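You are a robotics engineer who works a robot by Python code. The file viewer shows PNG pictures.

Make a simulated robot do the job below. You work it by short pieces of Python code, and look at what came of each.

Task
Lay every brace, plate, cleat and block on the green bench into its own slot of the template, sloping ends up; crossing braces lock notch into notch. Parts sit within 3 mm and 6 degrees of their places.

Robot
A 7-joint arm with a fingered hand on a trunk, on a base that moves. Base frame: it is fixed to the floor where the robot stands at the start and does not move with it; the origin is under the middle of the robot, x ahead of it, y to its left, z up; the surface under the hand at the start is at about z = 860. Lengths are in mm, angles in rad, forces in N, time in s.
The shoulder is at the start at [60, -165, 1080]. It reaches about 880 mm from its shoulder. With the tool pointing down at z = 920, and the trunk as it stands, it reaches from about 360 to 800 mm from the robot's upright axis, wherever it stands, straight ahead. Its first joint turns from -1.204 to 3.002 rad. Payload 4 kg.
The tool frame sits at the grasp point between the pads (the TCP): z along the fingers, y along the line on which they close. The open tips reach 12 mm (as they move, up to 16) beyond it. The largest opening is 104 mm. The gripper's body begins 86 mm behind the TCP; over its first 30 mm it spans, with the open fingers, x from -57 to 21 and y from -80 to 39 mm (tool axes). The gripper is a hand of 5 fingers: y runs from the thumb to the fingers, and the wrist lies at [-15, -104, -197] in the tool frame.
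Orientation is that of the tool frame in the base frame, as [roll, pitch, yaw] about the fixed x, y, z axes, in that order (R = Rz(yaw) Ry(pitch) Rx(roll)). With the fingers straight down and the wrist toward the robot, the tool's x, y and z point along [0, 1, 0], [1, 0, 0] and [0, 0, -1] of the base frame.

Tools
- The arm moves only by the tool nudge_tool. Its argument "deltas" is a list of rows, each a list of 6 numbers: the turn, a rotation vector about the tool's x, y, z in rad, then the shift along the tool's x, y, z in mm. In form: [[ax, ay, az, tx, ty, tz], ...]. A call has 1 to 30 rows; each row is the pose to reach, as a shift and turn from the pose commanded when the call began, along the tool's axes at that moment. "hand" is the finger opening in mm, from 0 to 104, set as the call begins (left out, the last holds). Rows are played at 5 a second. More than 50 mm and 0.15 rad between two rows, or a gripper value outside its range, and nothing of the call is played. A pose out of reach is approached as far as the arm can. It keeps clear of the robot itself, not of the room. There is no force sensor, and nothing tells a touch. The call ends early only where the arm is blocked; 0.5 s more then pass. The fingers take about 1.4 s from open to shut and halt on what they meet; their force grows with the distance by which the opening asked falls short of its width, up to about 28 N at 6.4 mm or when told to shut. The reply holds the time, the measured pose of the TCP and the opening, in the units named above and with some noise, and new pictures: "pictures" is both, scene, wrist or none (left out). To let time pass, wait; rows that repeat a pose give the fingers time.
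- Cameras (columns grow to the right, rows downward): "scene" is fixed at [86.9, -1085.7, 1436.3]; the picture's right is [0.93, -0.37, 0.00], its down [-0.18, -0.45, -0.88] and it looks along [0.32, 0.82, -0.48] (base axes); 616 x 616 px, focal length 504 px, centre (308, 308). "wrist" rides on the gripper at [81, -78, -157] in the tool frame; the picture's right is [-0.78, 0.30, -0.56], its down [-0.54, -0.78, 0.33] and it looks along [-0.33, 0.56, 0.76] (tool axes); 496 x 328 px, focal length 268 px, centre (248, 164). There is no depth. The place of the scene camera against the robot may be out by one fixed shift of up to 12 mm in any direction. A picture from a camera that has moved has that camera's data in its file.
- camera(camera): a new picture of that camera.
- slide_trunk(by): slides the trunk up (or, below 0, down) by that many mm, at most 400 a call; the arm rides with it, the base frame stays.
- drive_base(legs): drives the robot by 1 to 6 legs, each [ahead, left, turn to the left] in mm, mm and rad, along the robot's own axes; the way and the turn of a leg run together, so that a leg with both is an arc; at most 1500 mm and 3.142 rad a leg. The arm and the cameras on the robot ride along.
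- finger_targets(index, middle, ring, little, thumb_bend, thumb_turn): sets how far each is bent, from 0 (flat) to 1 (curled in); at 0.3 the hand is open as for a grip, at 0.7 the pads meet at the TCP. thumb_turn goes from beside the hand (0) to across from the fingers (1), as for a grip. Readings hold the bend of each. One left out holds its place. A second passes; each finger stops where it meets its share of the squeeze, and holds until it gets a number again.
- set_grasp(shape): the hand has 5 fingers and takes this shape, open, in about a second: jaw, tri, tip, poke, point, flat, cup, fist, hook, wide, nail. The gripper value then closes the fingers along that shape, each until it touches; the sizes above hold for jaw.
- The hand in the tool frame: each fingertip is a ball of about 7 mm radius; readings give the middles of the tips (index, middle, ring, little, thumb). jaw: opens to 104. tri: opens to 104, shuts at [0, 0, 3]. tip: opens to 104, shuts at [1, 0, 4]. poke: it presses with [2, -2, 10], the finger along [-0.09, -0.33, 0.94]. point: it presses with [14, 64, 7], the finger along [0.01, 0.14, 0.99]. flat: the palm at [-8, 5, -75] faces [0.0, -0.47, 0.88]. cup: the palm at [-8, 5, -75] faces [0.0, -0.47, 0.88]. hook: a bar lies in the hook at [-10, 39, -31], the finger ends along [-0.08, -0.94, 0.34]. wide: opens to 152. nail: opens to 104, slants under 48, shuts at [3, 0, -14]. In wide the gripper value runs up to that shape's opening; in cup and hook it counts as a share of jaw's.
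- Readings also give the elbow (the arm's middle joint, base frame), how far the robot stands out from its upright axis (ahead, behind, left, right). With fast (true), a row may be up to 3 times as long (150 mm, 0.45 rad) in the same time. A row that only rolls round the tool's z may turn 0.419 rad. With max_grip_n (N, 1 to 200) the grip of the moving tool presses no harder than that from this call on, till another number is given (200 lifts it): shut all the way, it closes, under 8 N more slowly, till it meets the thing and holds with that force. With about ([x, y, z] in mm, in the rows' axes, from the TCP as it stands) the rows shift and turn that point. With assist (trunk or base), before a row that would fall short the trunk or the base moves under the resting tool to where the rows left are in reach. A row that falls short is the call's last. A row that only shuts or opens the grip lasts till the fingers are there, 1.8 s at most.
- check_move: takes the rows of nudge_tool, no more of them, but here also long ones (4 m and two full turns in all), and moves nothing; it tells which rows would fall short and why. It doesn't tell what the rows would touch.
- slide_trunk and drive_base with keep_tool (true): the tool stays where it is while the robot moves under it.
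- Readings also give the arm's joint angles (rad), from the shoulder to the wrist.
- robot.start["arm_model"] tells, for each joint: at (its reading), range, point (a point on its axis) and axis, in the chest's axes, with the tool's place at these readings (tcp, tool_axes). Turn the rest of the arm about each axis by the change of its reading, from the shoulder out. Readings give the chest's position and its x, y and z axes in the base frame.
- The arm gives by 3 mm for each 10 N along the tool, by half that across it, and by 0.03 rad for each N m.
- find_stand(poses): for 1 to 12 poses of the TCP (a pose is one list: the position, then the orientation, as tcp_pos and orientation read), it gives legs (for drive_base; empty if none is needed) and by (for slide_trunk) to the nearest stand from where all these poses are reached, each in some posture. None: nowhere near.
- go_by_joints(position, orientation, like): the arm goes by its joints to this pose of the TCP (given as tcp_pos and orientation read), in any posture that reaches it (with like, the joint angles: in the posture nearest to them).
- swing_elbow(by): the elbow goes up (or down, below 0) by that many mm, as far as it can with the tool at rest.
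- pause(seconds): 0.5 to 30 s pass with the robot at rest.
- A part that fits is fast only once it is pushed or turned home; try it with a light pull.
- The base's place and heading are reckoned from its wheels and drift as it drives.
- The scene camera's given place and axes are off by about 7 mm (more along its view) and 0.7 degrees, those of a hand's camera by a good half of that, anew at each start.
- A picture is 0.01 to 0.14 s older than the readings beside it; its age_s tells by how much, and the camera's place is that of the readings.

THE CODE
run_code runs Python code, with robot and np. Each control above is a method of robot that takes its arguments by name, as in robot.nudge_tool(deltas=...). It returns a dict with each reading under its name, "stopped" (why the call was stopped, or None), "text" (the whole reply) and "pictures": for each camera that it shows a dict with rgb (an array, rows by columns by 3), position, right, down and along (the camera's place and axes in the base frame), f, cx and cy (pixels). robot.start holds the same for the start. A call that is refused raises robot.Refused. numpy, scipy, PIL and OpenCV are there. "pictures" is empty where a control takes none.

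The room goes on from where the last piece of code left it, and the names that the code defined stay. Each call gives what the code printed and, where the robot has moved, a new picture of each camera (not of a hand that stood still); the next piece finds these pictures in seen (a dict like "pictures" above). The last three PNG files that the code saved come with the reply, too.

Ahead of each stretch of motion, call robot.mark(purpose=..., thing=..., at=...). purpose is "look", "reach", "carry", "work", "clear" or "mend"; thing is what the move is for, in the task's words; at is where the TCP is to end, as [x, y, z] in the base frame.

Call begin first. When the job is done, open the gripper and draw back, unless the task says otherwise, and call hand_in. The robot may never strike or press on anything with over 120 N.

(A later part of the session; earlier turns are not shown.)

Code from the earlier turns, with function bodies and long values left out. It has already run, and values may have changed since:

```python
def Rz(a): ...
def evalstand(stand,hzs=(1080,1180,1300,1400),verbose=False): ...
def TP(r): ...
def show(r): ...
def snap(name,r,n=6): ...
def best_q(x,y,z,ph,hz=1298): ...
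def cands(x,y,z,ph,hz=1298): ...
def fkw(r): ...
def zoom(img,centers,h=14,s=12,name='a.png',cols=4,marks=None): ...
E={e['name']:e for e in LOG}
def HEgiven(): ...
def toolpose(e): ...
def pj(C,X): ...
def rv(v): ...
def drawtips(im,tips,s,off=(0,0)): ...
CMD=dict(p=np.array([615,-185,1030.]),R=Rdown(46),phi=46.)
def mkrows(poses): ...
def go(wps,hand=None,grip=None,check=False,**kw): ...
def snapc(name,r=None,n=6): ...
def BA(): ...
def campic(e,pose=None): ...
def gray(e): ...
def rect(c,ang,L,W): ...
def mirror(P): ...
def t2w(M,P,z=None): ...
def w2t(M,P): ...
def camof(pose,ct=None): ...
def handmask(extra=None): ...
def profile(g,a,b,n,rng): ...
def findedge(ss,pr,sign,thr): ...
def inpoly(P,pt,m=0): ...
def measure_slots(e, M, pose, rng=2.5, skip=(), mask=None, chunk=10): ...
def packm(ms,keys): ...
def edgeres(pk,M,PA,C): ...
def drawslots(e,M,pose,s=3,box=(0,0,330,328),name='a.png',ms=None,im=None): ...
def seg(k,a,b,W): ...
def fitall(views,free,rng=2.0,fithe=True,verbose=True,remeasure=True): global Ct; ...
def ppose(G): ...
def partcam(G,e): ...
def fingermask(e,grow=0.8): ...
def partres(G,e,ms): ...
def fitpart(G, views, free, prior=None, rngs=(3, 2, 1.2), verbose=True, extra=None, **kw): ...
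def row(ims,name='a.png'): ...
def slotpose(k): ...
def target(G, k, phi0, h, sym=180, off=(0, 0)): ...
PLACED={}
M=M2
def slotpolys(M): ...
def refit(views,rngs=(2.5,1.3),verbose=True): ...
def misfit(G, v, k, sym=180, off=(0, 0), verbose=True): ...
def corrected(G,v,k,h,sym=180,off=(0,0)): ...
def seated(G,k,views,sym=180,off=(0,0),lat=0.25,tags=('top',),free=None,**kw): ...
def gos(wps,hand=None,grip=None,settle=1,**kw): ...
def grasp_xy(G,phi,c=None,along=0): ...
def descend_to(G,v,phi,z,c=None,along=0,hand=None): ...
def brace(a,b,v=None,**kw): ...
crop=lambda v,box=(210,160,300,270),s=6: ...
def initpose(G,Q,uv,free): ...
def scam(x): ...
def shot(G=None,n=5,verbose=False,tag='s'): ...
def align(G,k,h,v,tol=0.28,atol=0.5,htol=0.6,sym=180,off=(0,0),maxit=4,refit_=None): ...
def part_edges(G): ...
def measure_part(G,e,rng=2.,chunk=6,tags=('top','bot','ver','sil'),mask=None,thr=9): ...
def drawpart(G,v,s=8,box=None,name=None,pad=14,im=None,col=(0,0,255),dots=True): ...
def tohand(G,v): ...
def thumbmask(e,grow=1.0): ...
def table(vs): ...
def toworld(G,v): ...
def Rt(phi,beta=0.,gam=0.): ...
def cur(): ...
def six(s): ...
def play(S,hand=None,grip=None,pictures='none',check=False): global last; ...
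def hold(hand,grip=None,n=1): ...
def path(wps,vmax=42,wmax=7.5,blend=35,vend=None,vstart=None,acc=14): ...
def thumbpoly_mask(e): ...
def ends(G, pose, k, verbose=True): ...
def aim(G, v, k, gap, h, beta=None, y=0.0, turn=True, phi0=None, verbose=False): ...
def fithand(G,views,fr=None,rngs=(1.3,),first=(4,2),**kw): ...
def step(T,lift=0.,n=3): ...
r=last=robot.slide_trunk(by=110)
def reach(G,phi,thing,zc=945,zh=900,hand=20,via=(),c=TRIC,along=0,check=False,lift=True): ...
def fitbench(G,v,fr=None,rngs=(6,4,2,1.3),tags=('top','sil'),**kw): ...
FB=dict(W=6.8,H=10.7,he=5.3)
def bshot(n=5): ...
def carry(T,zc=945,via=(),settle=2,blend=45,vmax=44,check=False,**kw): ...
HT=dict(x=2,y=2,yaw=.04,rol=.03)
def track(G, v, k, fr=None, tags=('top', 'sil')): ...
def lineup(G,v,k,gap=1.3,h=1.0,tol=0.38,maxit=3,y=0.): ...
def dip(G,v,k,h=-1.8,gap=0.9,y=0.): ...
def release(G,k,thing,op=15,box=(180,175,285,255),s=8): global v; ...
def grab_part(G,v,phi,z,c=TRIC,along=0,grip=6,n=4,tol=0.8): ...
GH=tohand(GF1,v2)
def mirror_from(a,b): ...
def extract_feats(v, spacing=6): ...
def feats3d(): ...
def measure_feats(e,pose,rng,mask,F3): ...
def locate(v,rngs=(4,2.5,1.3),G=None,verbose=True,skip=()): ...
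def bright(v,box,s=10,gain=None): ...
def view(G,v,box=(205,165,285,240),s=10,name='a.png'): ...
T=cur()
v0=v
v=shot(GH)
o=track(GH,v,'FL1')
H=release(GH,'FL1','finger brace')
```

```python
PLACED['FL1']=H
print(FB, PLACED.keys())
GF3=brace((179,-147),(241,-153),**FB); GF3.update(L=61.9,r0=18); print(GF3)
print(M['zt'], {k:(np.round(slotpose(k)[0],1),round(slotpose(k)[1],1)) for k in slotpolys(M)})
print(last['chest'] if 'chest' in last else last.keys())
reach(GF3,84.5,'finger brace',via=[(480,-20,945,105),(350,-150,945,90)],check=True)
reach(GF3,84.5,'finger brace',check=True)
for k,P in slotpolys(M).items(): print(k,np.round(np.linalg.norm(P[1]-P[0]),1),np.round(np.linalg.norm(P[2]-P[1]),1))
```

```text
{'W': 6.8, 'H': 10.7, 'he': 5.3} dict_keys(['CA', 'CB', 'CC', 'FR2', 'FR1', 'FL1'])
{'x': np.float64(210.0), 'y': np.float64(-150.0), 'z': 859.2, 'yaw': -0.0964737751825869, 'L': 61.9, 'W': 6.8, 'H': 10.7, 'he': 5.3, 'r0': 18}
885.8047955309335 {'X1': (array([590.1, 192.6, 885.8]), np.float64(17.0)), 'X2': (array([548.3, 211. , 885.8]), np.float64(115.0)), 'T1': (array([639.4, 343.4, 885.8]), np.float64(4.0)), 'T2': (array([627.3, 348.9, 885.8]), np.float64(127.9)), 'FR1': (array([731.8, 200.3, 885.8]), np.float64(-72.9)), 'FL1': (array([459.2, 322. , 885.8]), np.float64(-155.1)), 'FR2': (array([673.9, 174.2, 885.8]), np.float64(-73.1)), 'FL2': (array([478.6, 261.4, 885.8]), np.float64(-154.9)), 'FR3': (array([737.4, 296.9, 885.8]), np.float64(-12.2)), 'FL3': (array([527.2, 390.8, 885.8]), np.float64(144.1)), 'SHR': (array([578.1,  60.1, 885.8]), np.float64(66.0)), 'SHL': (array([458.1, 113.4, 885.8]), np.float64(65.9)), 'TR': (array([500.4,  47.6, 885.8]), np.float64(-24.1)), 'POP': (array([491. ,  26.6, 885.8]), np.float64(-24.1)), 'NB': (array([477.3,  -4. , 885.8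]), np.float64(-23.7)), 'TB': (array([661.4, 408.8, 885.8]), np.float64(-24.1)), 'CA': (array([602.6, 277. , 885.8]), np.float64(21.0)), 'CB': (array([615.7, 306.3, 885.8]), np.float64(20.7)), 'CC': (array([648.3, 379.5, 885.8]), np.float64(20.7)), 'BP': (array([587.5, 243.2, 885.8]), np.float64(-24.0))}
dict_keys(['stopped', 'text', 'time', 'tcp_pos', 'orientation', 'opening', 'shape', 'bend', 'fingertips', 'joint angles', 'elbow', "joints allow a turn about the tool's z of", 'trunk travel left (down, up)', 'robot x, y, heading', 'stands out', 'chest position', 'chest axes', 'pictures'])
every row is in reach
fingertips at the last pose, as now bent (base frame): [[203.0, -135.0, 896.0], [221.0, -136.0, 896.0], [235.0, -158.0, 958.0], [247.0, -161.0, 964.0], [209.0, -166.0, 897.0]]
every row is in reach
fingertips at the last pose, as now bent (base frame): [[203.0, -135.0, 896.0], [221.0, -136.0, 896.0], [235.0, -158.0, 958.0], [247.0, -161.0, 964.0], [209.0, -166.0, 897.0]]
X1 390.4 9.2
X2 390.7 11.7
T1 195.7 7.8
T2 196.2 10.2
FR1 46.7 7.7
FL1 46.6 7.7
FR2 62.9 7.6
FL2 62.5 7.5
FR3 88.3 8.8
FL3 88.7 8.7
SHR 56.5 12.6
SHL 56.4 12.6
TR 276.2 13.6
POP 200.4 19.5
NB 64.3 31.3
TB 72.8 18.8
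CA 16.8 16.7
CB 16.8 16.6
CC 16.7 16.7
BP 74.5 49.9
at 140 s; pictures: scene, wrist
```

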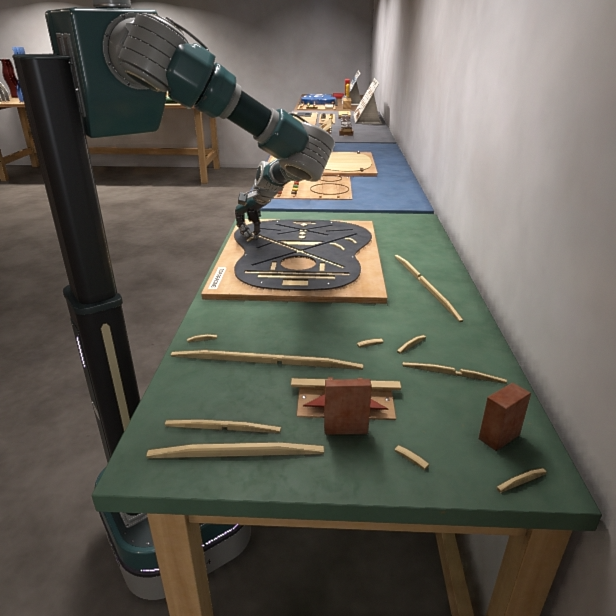

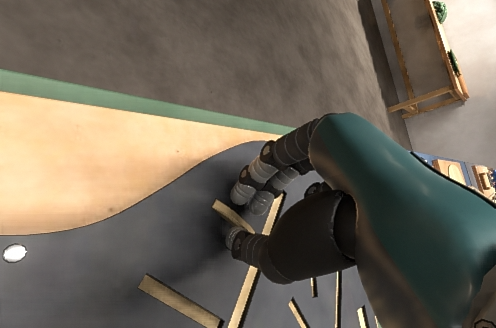

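```python
v=reach(GF3,84.5,'finger brace'); fitbench(GF3,v); 
row([bright(v,(150,170,310,290),5),drawpart(GF3,v,5,(150,170,310,290),None)],'a.png')
```

```text
t 144.2 tcp [ 210.  -150.5  900.1] phi 84.47 z-ax [-0.001  0.001 -1.   ] open 18.2 stopped None
  q [0.164, 1.534, -1.817, 2.122, -1.7, -0.278, 1.939] elbow [274.9, -403.1, 1373.8] chest [96.1, 66.9, 1407.6]
offset [ 0.   0.2 -0.4]
n 13 med 0.03 out 1 | x 209.99(0.15) y -150.46(0.11) yaw -8.79(0.36)deg
at 144 s; pictures: scene, wrist, a.png
```

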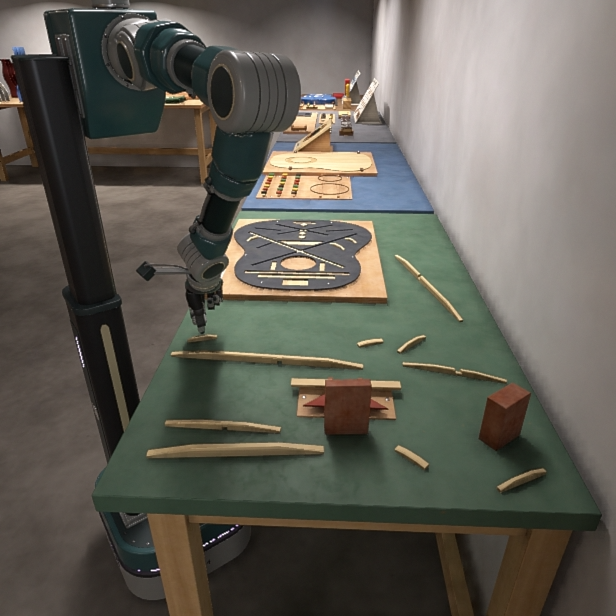

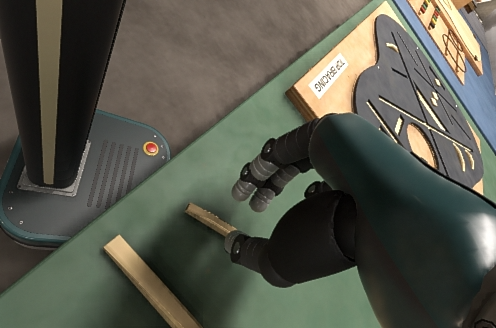

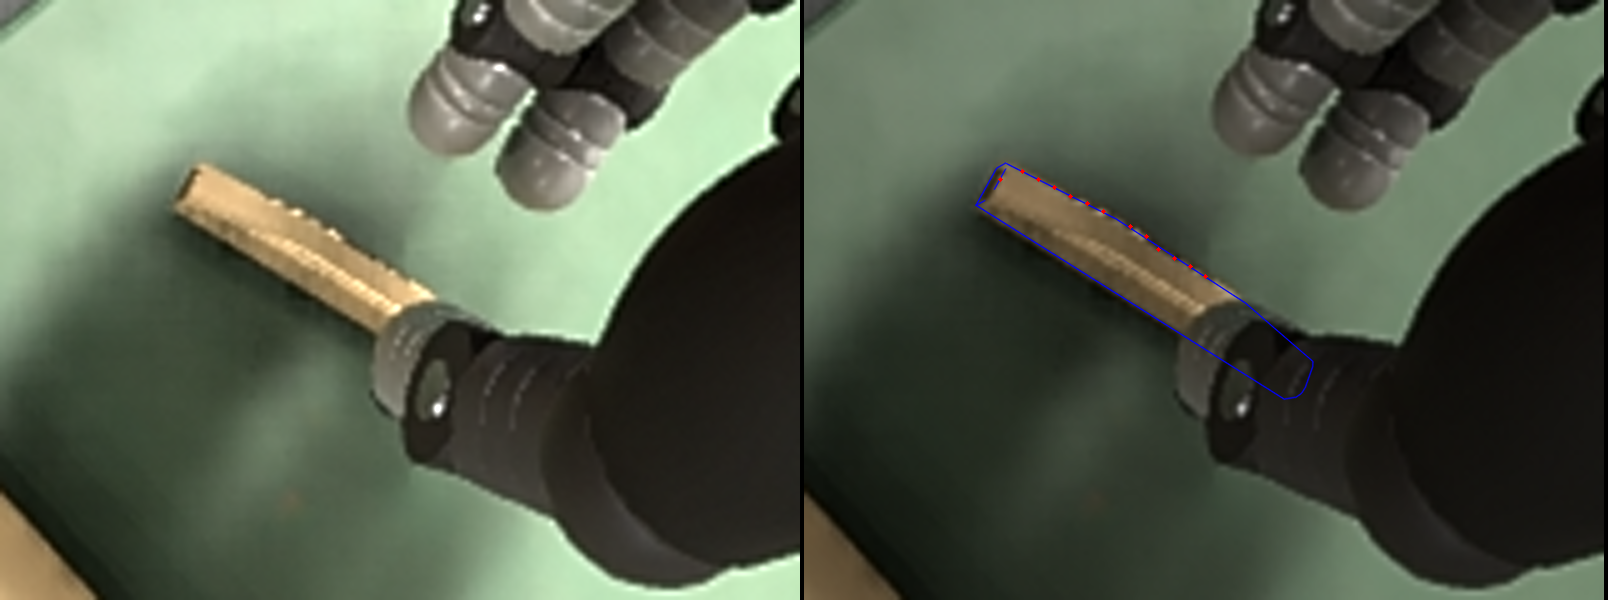

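```python
phi=np.degrees(GF3['yaw'])+90
v1,v2=grab_part(GF3,v,phi,872.7,c=np.array([0.7,-0.4,0]))
G1=dict(GF3); fitbench(G1,v1,rngs=(2,1.3))
GH=tohand(G1,v2); fithand(GH,[v2],HT); print({k:np.round(GH[k],3) for k in('x','y','z','yaw','pit','rol')})
row([bright(v2,(180,175,285,255),8),drawpart(GH,v2,8,(180,175,285,255),None)],'a.png')
```

```text
t 145.1 tcp [ 210.7 -150.5  873.5] phi 81.54 z-ax [ 0.001  0.004 -1.   ] open 18.2 stopped None
  q [0.147, 1.456, -1.817, 2.035, -1.686, -0.333, 1.979] elbow [278.0, -399.9, 1345.7] chest [96.2, 67.0, 1407.6]
z error 0.7
t 146.7 open 2.3 tips [[8.8, 9.5, 4.5], [-9.2, 7.5, 3.9], [0.4, -10.9, 3.0]]
z 873.4347710797374 873.7431501044915 cmd 873.0028481463128
n 20 med 0.18 out 0 | x 210.26(0.14) y -150.06(0.05) yaw -8.03(0.20)deg
n 19 med 0.06 out 0 | x 0.43(0.14) y 0.54(0.15) yaw -182.70(0.41)deg rol -1.31(1.10)deg
{'x': np.float64(0.426), 'y': np.float64(0.542), 'z': np.float64(14.542), 'yaw': np.float64(-3.189), 'pit': np.float64(-0.0), 'rol': np.float64(-0.023)}
at 147 s; pictures: scene, wrist, a.png
```

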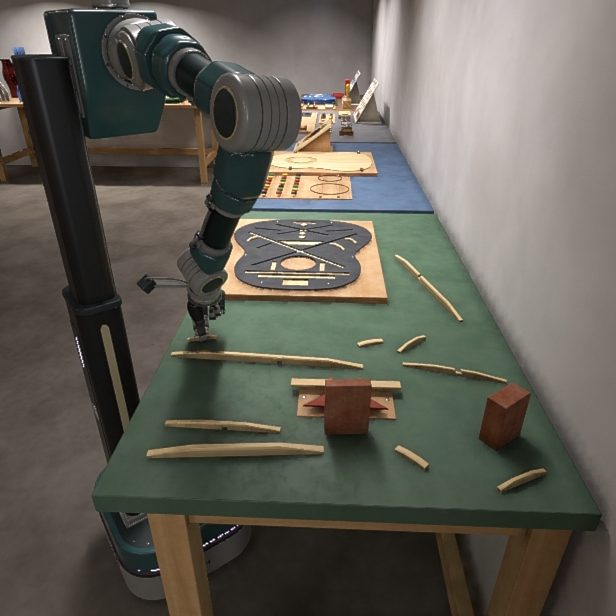

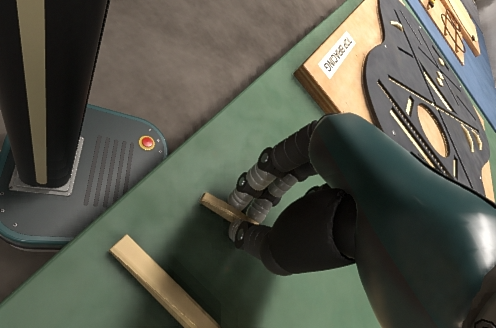

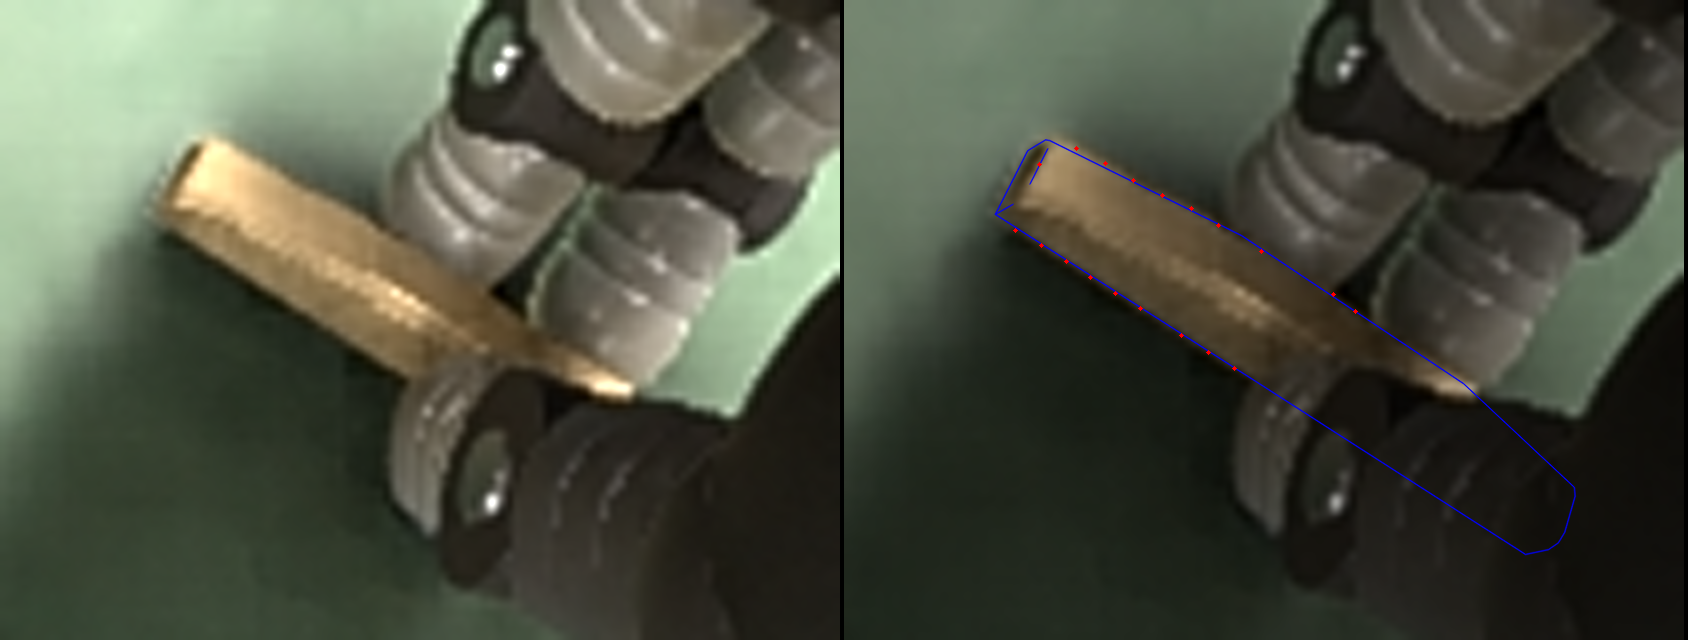

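```python
T=aim(GH,None,'FL2',1.3,5.,7.,phi0=115); print(T)
carry(T,zc=935,check=True)
robot.mark(purpose='carry',thing='finger brace',at=list(map(float,T[:3])))
carry(T,zc=935); v=shot(GH,verbose=True); fithand(GH,[v],HT); o=ends(GH,E[v]['pose'],'FL2'); view(GH,v,(180,175,285,255),8)
```

```text
[478.42109419 260.58922289 909.06615089 117.7743984    7.           0.        ]
every row is in reach
fingertips at the last pose, as now bent (base frame): [[467.0, 265.0, 904.0], [483.0, 272.0, 906.0], [497.0, 263.0, 973.0], [507.0, 266.0, 980.0], [484.0, 252.0, 906.0]]
t 151.5 tcp [480.4 261.3 907.7] phi 117.88 z-ax [ 0.106  0.057 -0.993] open 3.6 stopped None
  q [1.234, 0.353, -2.063, 1.536, 1.674, -0.38, -0.853] elbow [512.2, -96.4, 1289.7] chest [98.6, 70.9, 1408.0]
s49 n 10 60 med 0.08 out 0 vs readings [-0.4 -0.7  0.2] [1.6 2.6 0.3] sd [0.06 0.06 0.1 ] | vs cmd [ 1.69  1.33 -0.38]
n 17 med 0.06 out 1 | x -0.11(0.14) y -0.75(0.24) yaw -182.74(0.53)deg rol -2.01(1.14)deg
FL2 lead gap 3.91 y -0.76 h 4.79 | tail gap -2.92 y -0.69 h 12.11 | turn 0.07 roll 1.5
at 152 s; pictures: scene, wrist, a.png
```

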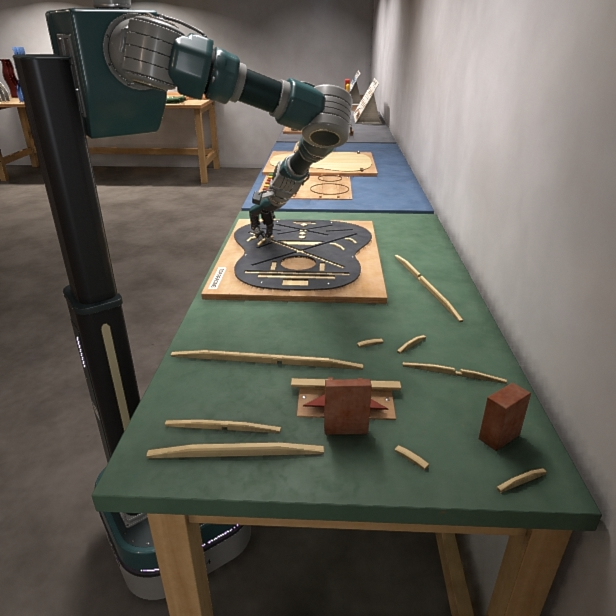

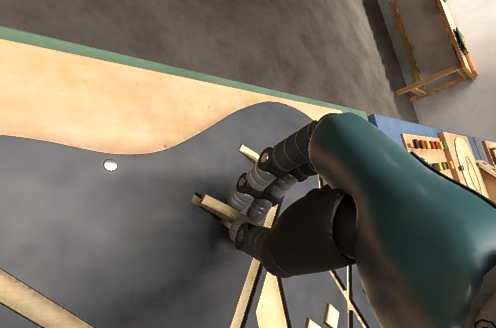

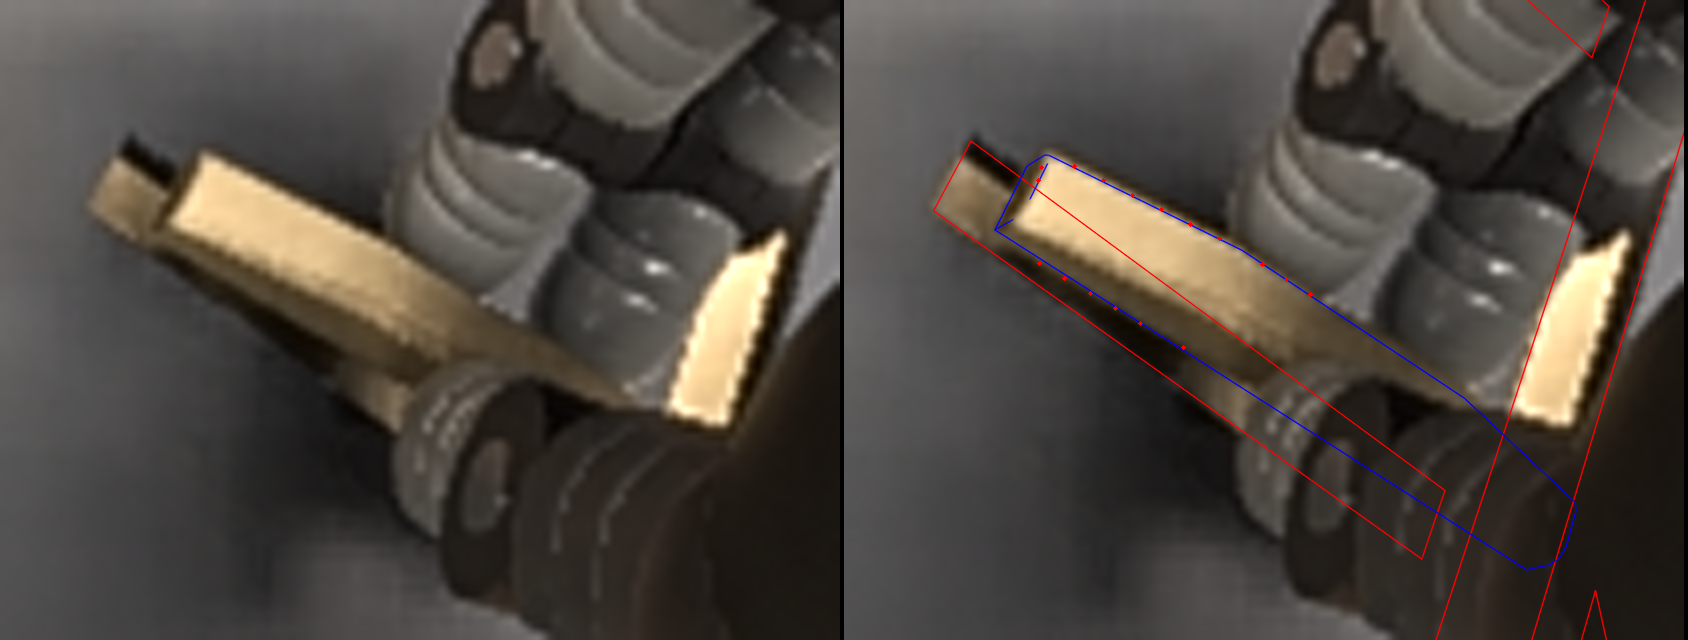

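```python
print(last['fingertips'])
v,ok=lineup(GH,v,'FL2'); print(ok); view(GH,v,(180,175,285,255),8)
```

```text
[[8.8, 8.2, 4.2], [-9.2, 7.5, 3.9], [-25.6, -3.9, -65.3], [-37.0, -4.8, -69.7], [-0.9, -9.0, 2.7]]
t 152.4 tcp [477.4 261.7 904.7] phi 117.88 z-ax [ 0.106  0.057 -0.993] open 3.6 stopped None
  q [1.229, 0.353, -2.068, 1.536, 1.663, -0.372, -0.846] elbow [512.0, -96.1, 1289.2] chest [98.6, 70.9, 1408.0]
FL2 lead gap 0.94 y -0.67 h 1.20 | tail gap 0.05 y -0.93 h 8.54 | turn -0.24 roll 1.5
FL2 lead gap 1.48 y 0.14 h 1.78 | tail gap -0.48 y -0.24 h 9.14 | turn -0.35 roll 1.5
True
at 153 s; pictures: scene, wrist, a.png
```

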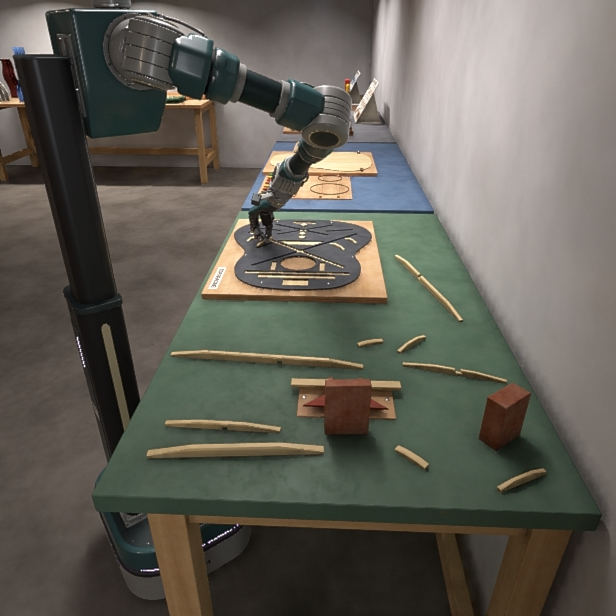

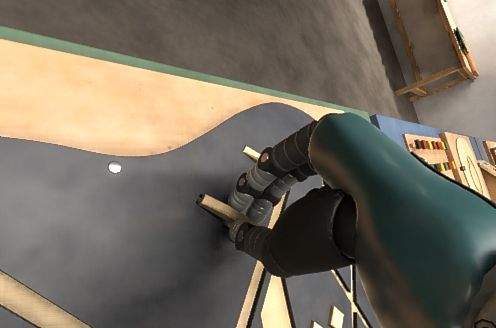

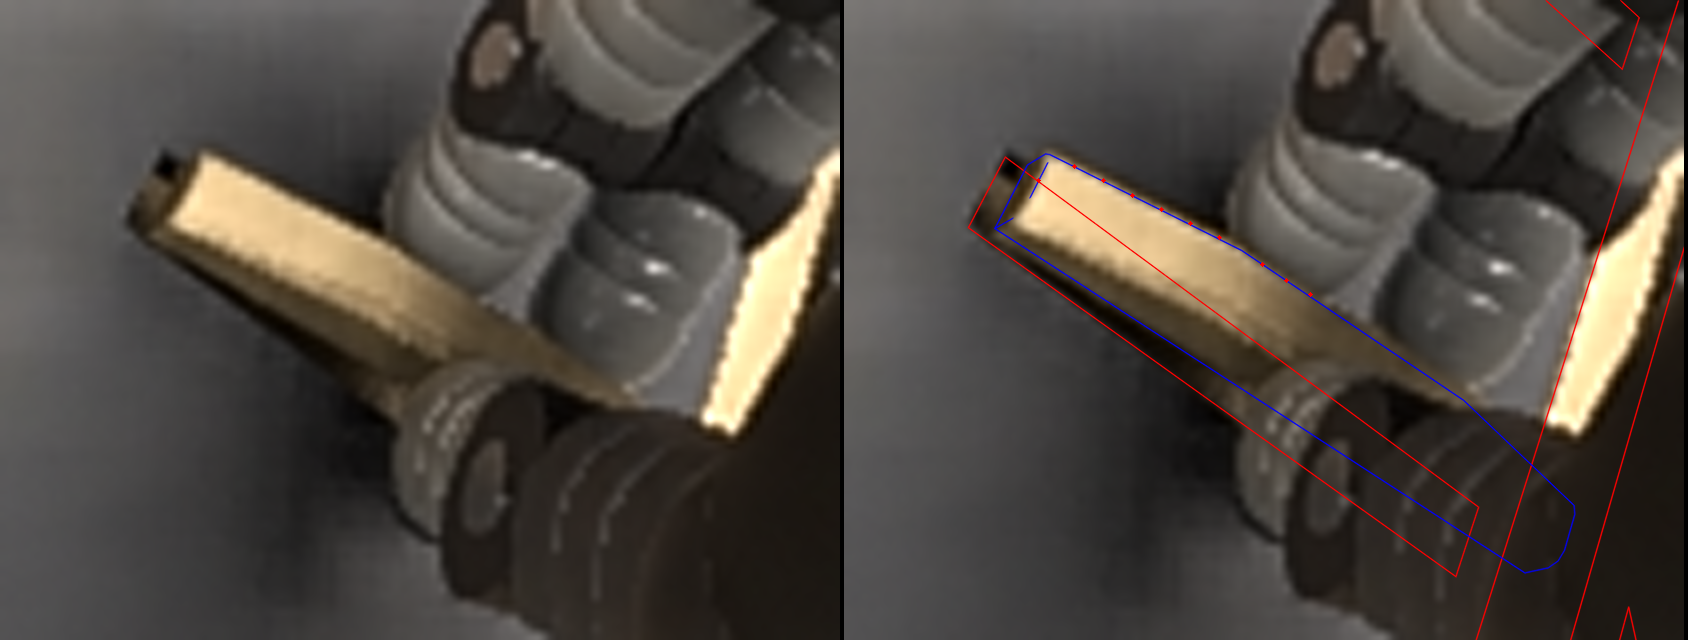

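```python
v,o=dip(GH,v,'FL2',gap=0.8); view(GH,v,(180,175,285,255),8); print({k:np.round(GH[k],3) for k in('x','y','z','yaw','pit','rol')})
```

```text
s51 t 153.1 off[1.81 0.70 0.63 1.27 3.93 2.14] [1.229, 0.351, -2.068, 1.536, 1.662, -0.374, -0.845]
  s52 t 154.0 off[0.24 0.71 0.43 1.45 5.14 2.04] dcmd[-0.56 -0.42 -3.58  0.00] dact[-2.13 -0.40 -3.78 -0.10] [1.222, 0.347, -2.07, 1.532, 1.656, -0.368, -0.843]
FL2 lead gap -0.40 y 1.06 h -1.94 | tail gap 1.39 y 0.08 h 5.35 | turn -0.91 roll 1.5
open 3.6
{'x': np.float64(-0.301), 'y': np.float64(-0.816), 'z': np.float64(14.542), 'yaw': np.float64(-3.206), 'pit': np.float64(-0.0), 'rol': np.float64(-0.035)}
at 154 s; pictures: scene, wrist, a.png
```

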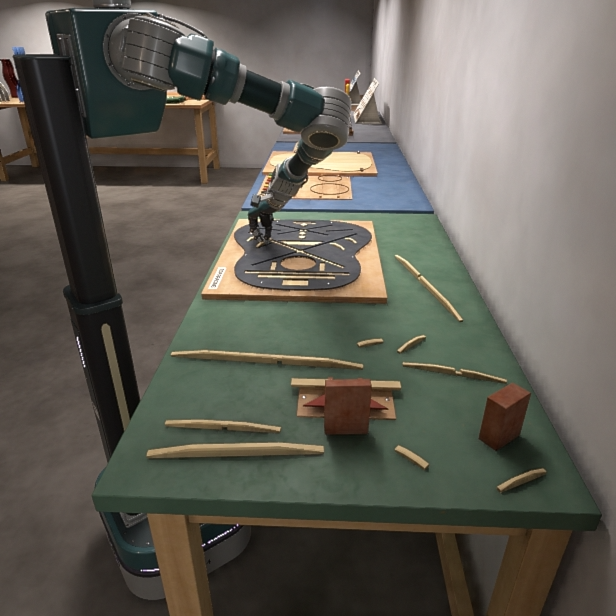

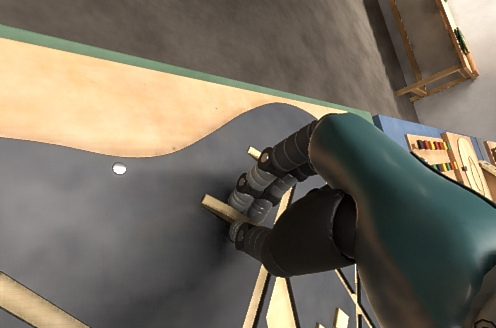

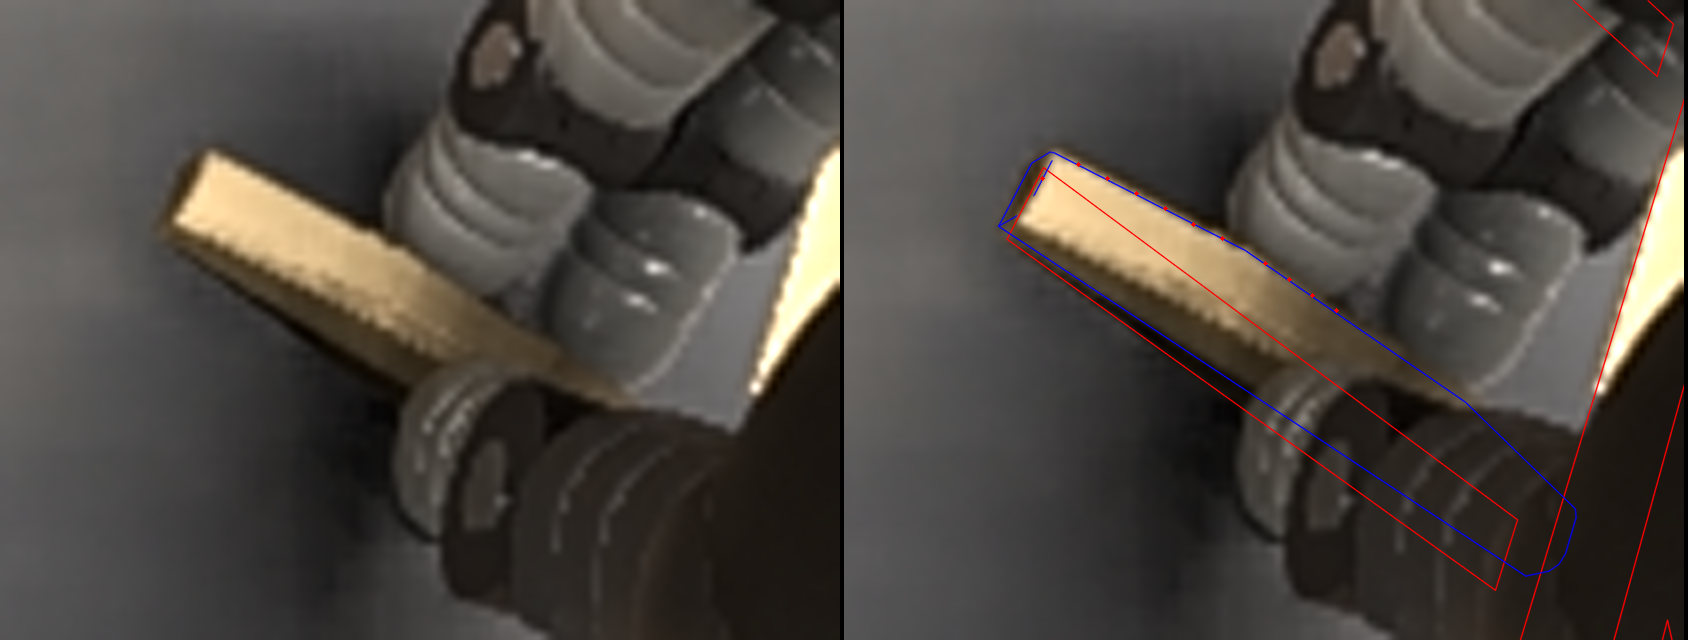

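```python
T=cur(); T[:3]+=-o['a']*1.1-o['b']*0.35; play([T,T,T]); v0=v; v=shot(GH); table([v0,v]); o=track(GH,v,'FL2'); view(GH,v,(180,175,285,255),8); print({k:np.round(GH[k],3) for k in('x','y','z','yaw','pit','rol')})
```

```text
s52 t 154.0 off[0.24 0.71 0.43 1.45 5.14 2.04] [1.222, 0.347, -2.07, 1.532, 1.656, -0.368, -0.843]
  s53 t 154.7 off[0.97 0.85 1.01 0.24 4.55 2.90] dcmd[1.14 0.15 0.00 0.00] dact[1.88 0.29 0.58 0.86] [1.22, 0.349, -2.065, 1.527, 1.663, -0.374, -0.853]
FL2 lead gap 1.25 y 0.11 h -1.38 | tail gap -0.26 y -0.20 h 5.92 | turn -0.30 roll 1.5
{'x': np.float64(-0.124), 'y': np.float64(-0.866), 'z': np.float64(14.542), 'yaw': np.float64(-3.196), 'pit': np.float64(-0.0), 'rol': np.float64(-0.035)}
at 155 s; pictures: scene, wrist, a.png
```

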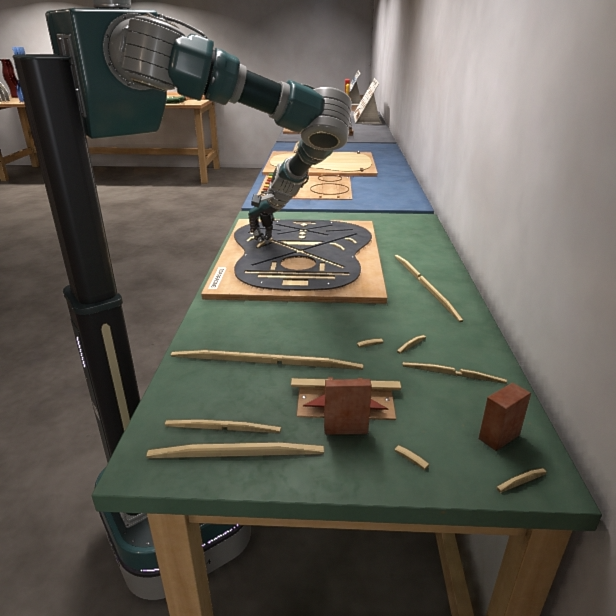

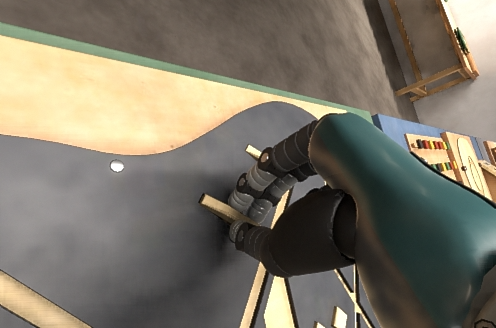

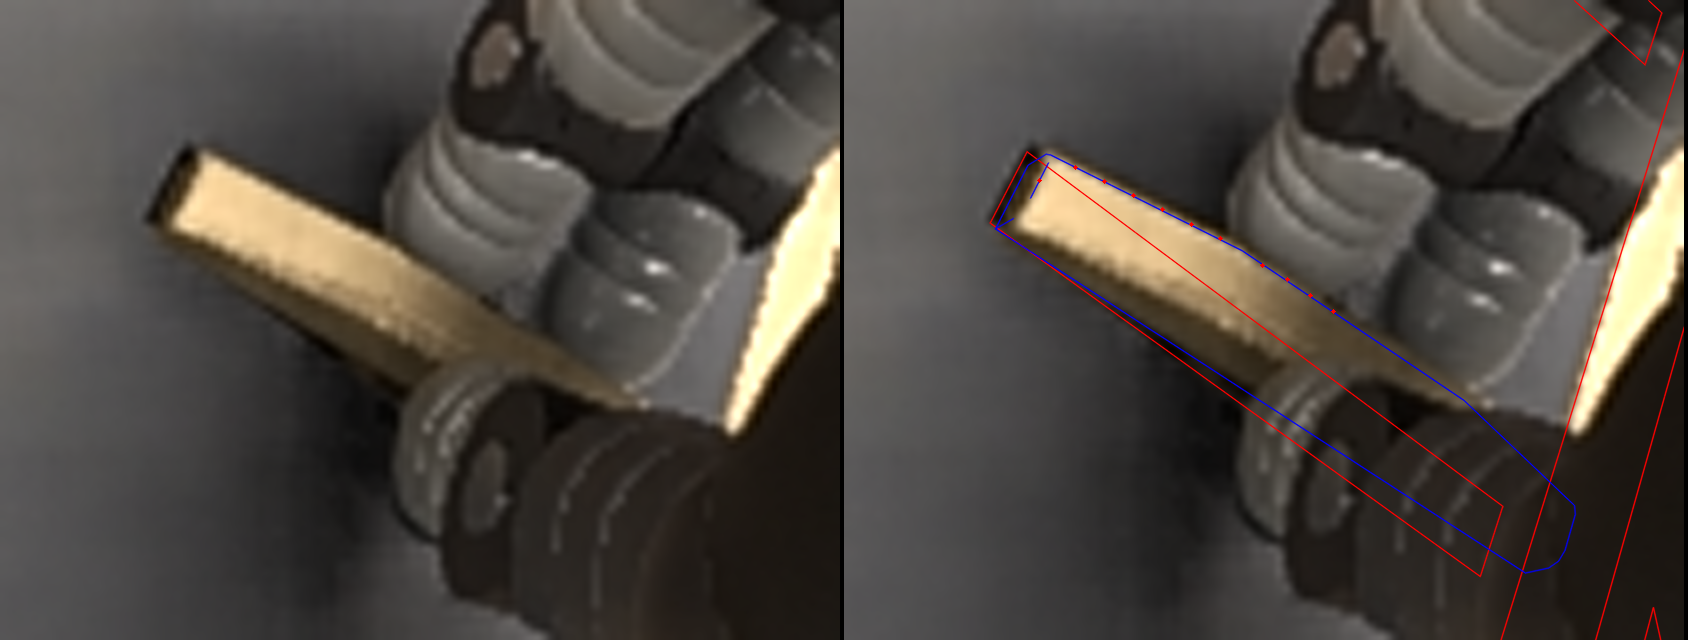

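```python
T=cur(); T[:3]+=o['a']*0.25+[0,0,-0.9]; play([T,T,T]); v0=v; v=shot(GH); table([v0,v]); o=track(GH,v,'FL2'); view(GH,v,(180,175,285,255),8); print({k:np.round(GH[k],3) for k in('x','y','z','yaw','pit','rol')})
```

```text
s53 t 154.7 off[0.97 0.85 1.01 0.24 4.55 2.90] [1.22, 0.349, -2.065, 1.527, 1.663, -0.374, -0.853]
  s54 t 155.4 off[0.44 0.24 1.67 2.06 4.74 1.94] dcmd[-0.23 -0.11 -0.90  0.00] dact[-0.75 -0.72 -0.24 -0.97] [1.22, 0.351, -2.066, 1.531, 1.66, -0.37, -0.848]
FL2 lead gap 0.41 y 0.03 h -1.63 | tail gap 0.58 y -0.59 h 5.71 | turn -0.58 roll 1.4
{'x': np.float64(-0.272), 'y': np.float64(-0.798), 'z': np.float64(14.542), 'yaw': np.float64(-3.2), 'pit': np.float64(-0.0), 'rol': np.float64(-0.035)}
at 155 s; pictures: scene, wrist, a.png
```

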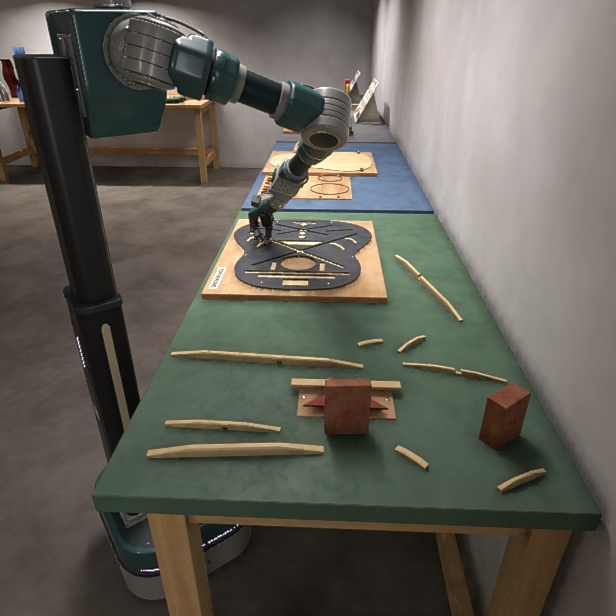

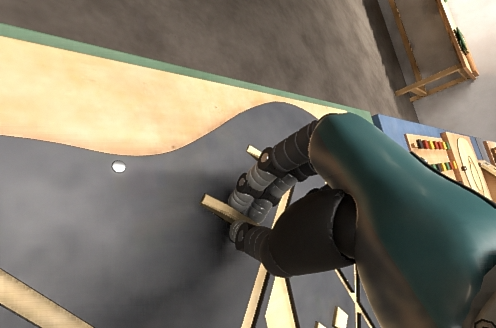

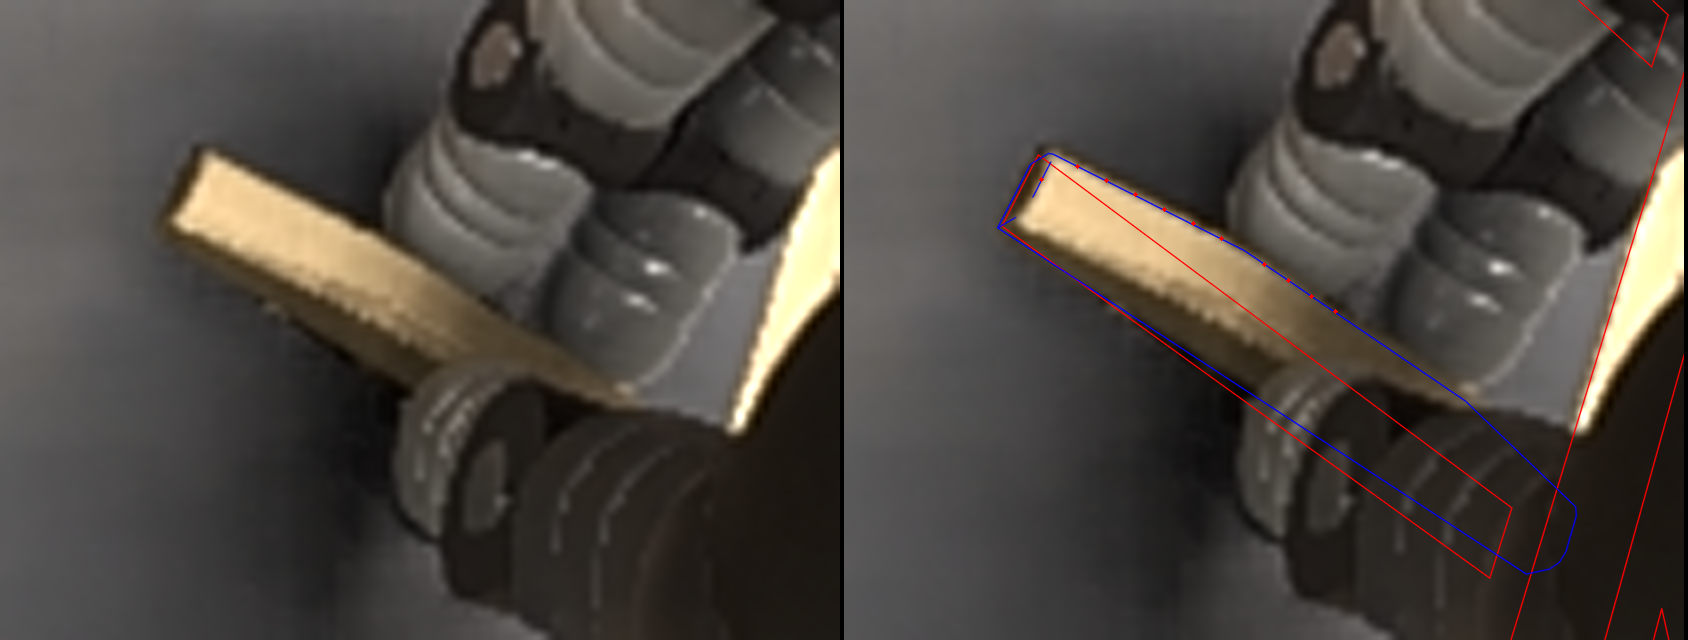

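```python
H=release(GH,'FL2','finger brace')
```

```text
t 156.9 open 14.8 tips [[9.0, 14.5, 3.8], [-9.5, 15.5, 3.8], [0.0, -15.0, 3.1]]
n 10 med 0.03 out 0 | x 478.57(0.24) y 261.41(0.25) z 883.95(0.60) yaw 24.80(0.54)deg pit 7.41(1.44)deg rol -0.15(1.61)deg
FL2 off along -0.05 across 0.08 height -1.86 turn -0.26 deg; pitch -7.41 roll -0.15 world [-0.08  0.05 -1.86]
at 157 s; pictures: scene, wrist, a.png
```

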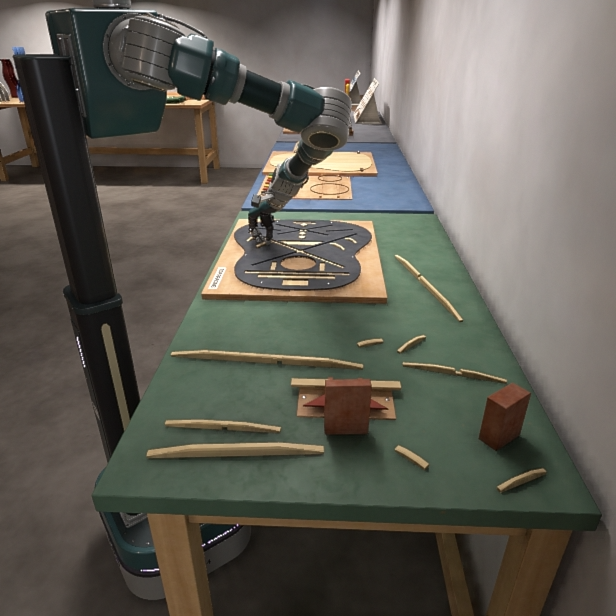

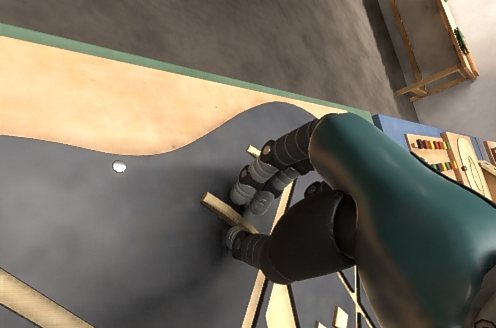

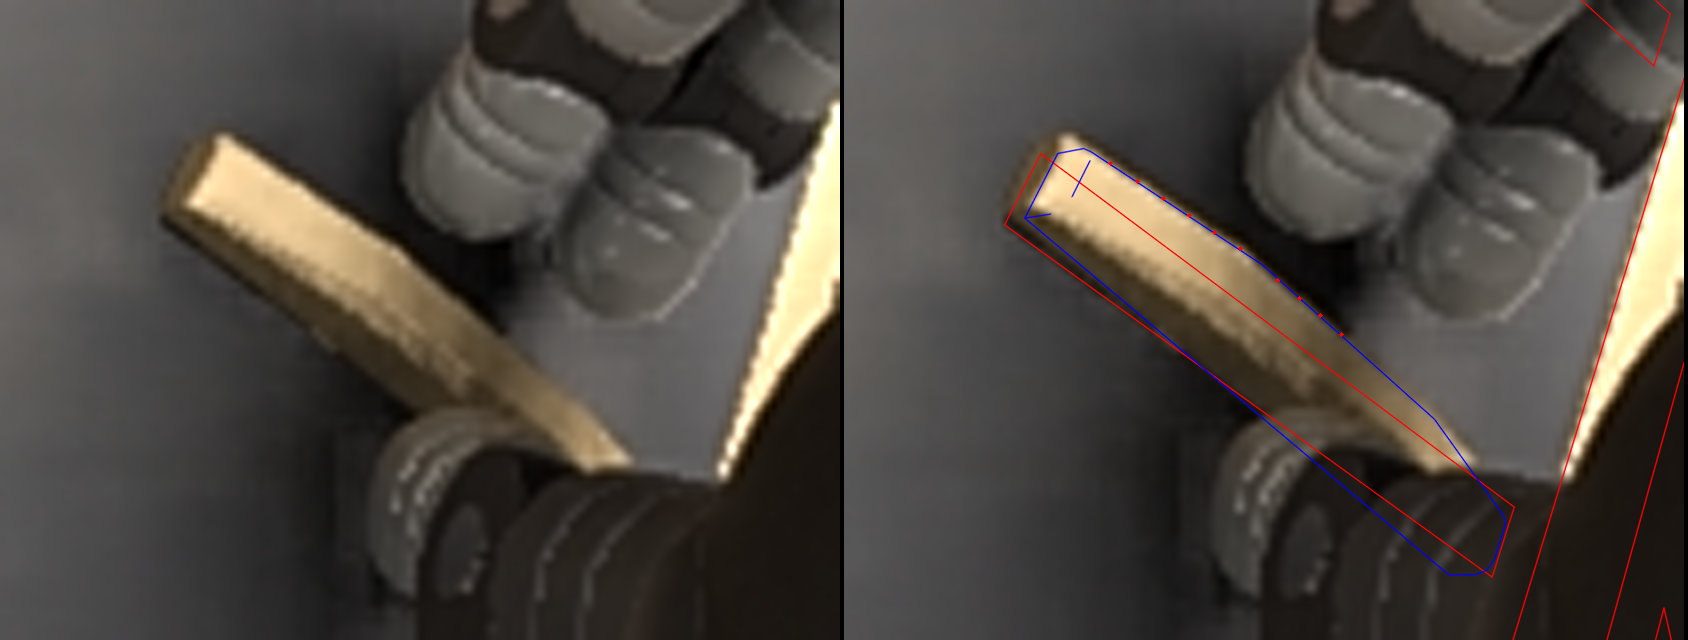

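```python
H=seated(GH,'FL2',[v],tags=('top','sil'),chunk=4,mask=thumbmask(E[v]),free=dict(x=1.5,y=0.7),rngs=(4,3,2,1.2))
o=ends(H,E[v]['pose'],'FL2')
c,ang=slotpose('FL2')
def inslot(G,k,pose,s=0,y=0,h1=-4.3,h2=-4.3):
    c,ang=slotpose(k); a=Rz(np.radians(ang))[:,0]; a=a*np.sign(a@pose[1][:,0]); b=np.array([a[1],-a[0],0])
    H={q:w for q,w in G.items() if q not in('hand','_ms')}; p=c+a*s+b*y+[0,0,(h1+h2)/2]
    H.update(x=p[0],y=p[1],z=p[2],yaw=np.arctan2(a[1],a[0]),pit=-np.arcsin((h1-h2)/G['L']),rol=0.); return H
box=(180,175,285,255)
ims=[drawpart(G_,v,8,box,None,im=bright(v,box,8),dots=False) for G_ in (H,inslot(GH,'FL2',E[v]['pose'],1.0,0,0,-4.3))]
row(ims,'a.png')
```

```text
n 12 med 0.06 out 0 | x 476.83(0.36) y 261.54(0.66) z 882.92(1.03) yaw 24.81(0.54)deg pit 5.52(1.08)deg rol 0.53(1.60)deg
FL2 off along -1.57 across 0.93 height -2.88 turn -0.24 deg; pitch -5.52 roll 0.53 world [-1.82  0.17 -2.88]
FL2 lead gap -1.15 y 1.06 h 0.10 | tail gap 2.00 y 0.80 h -5.86 | turn -0.24 roll -0.6
at 157 s; pictures: a.png
```

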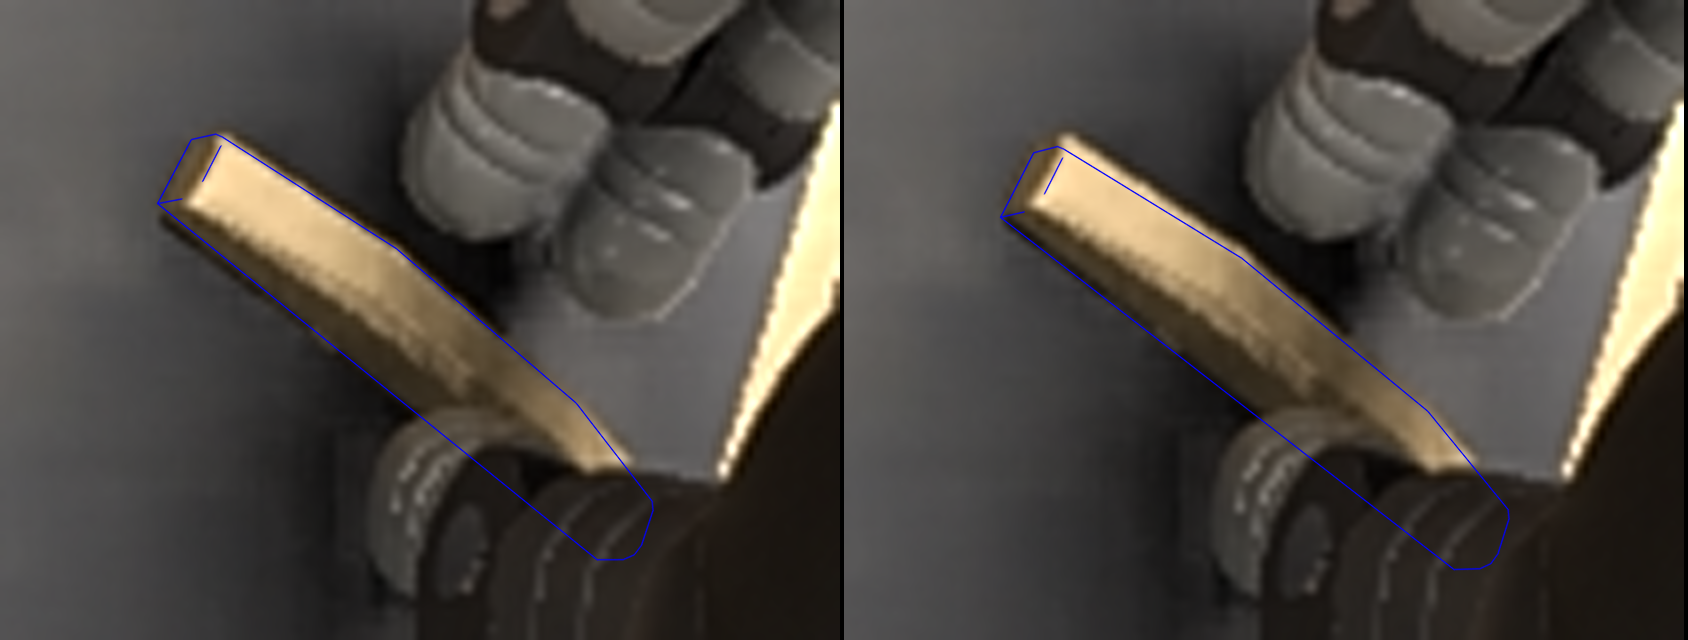

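```python
p,R=E[v]['pose']; c,ang=slotpose('FL2'); print(p,cur())
for t in [last['fingertips'][i] for i in (0,1,4)]:
    w=p+R@np.array(t)-c; print(np.round([w@o['a'],w@o['b'],w[2]],2))
print(np.round([(p-c)@o['a'],(p-c)@o['b'],(p-c)[2]],2))
for h1,s,y in[(0,1.0,0.35),(1.0,1.0,0.35),(2,0.8,0.3)]:
    pass
ims=[drawpart(inslot(GH,'FL2',E[v]['pose'],s,y,h1,-4.3),v,6,box,None,im=bright(v,box,6),dots=False) for h1,s,y in[(0,1.3,0.35),(1.0,1.0,0.35),(2,0.8,0.3)]]
row(ims,'a.png')
```

```text
[476.56226316 260.64070607 902.06016649] [476.13380226 260.55933722 900.58630883 117.7743984    7.           0.        ]
[11.39 14.31 11.47]
[-6.91 16.21 13.67]
[  1.08 -14.72  13.12]
[ 2.19  0.23 16.26]
at 157 s; pictures: a.png
```

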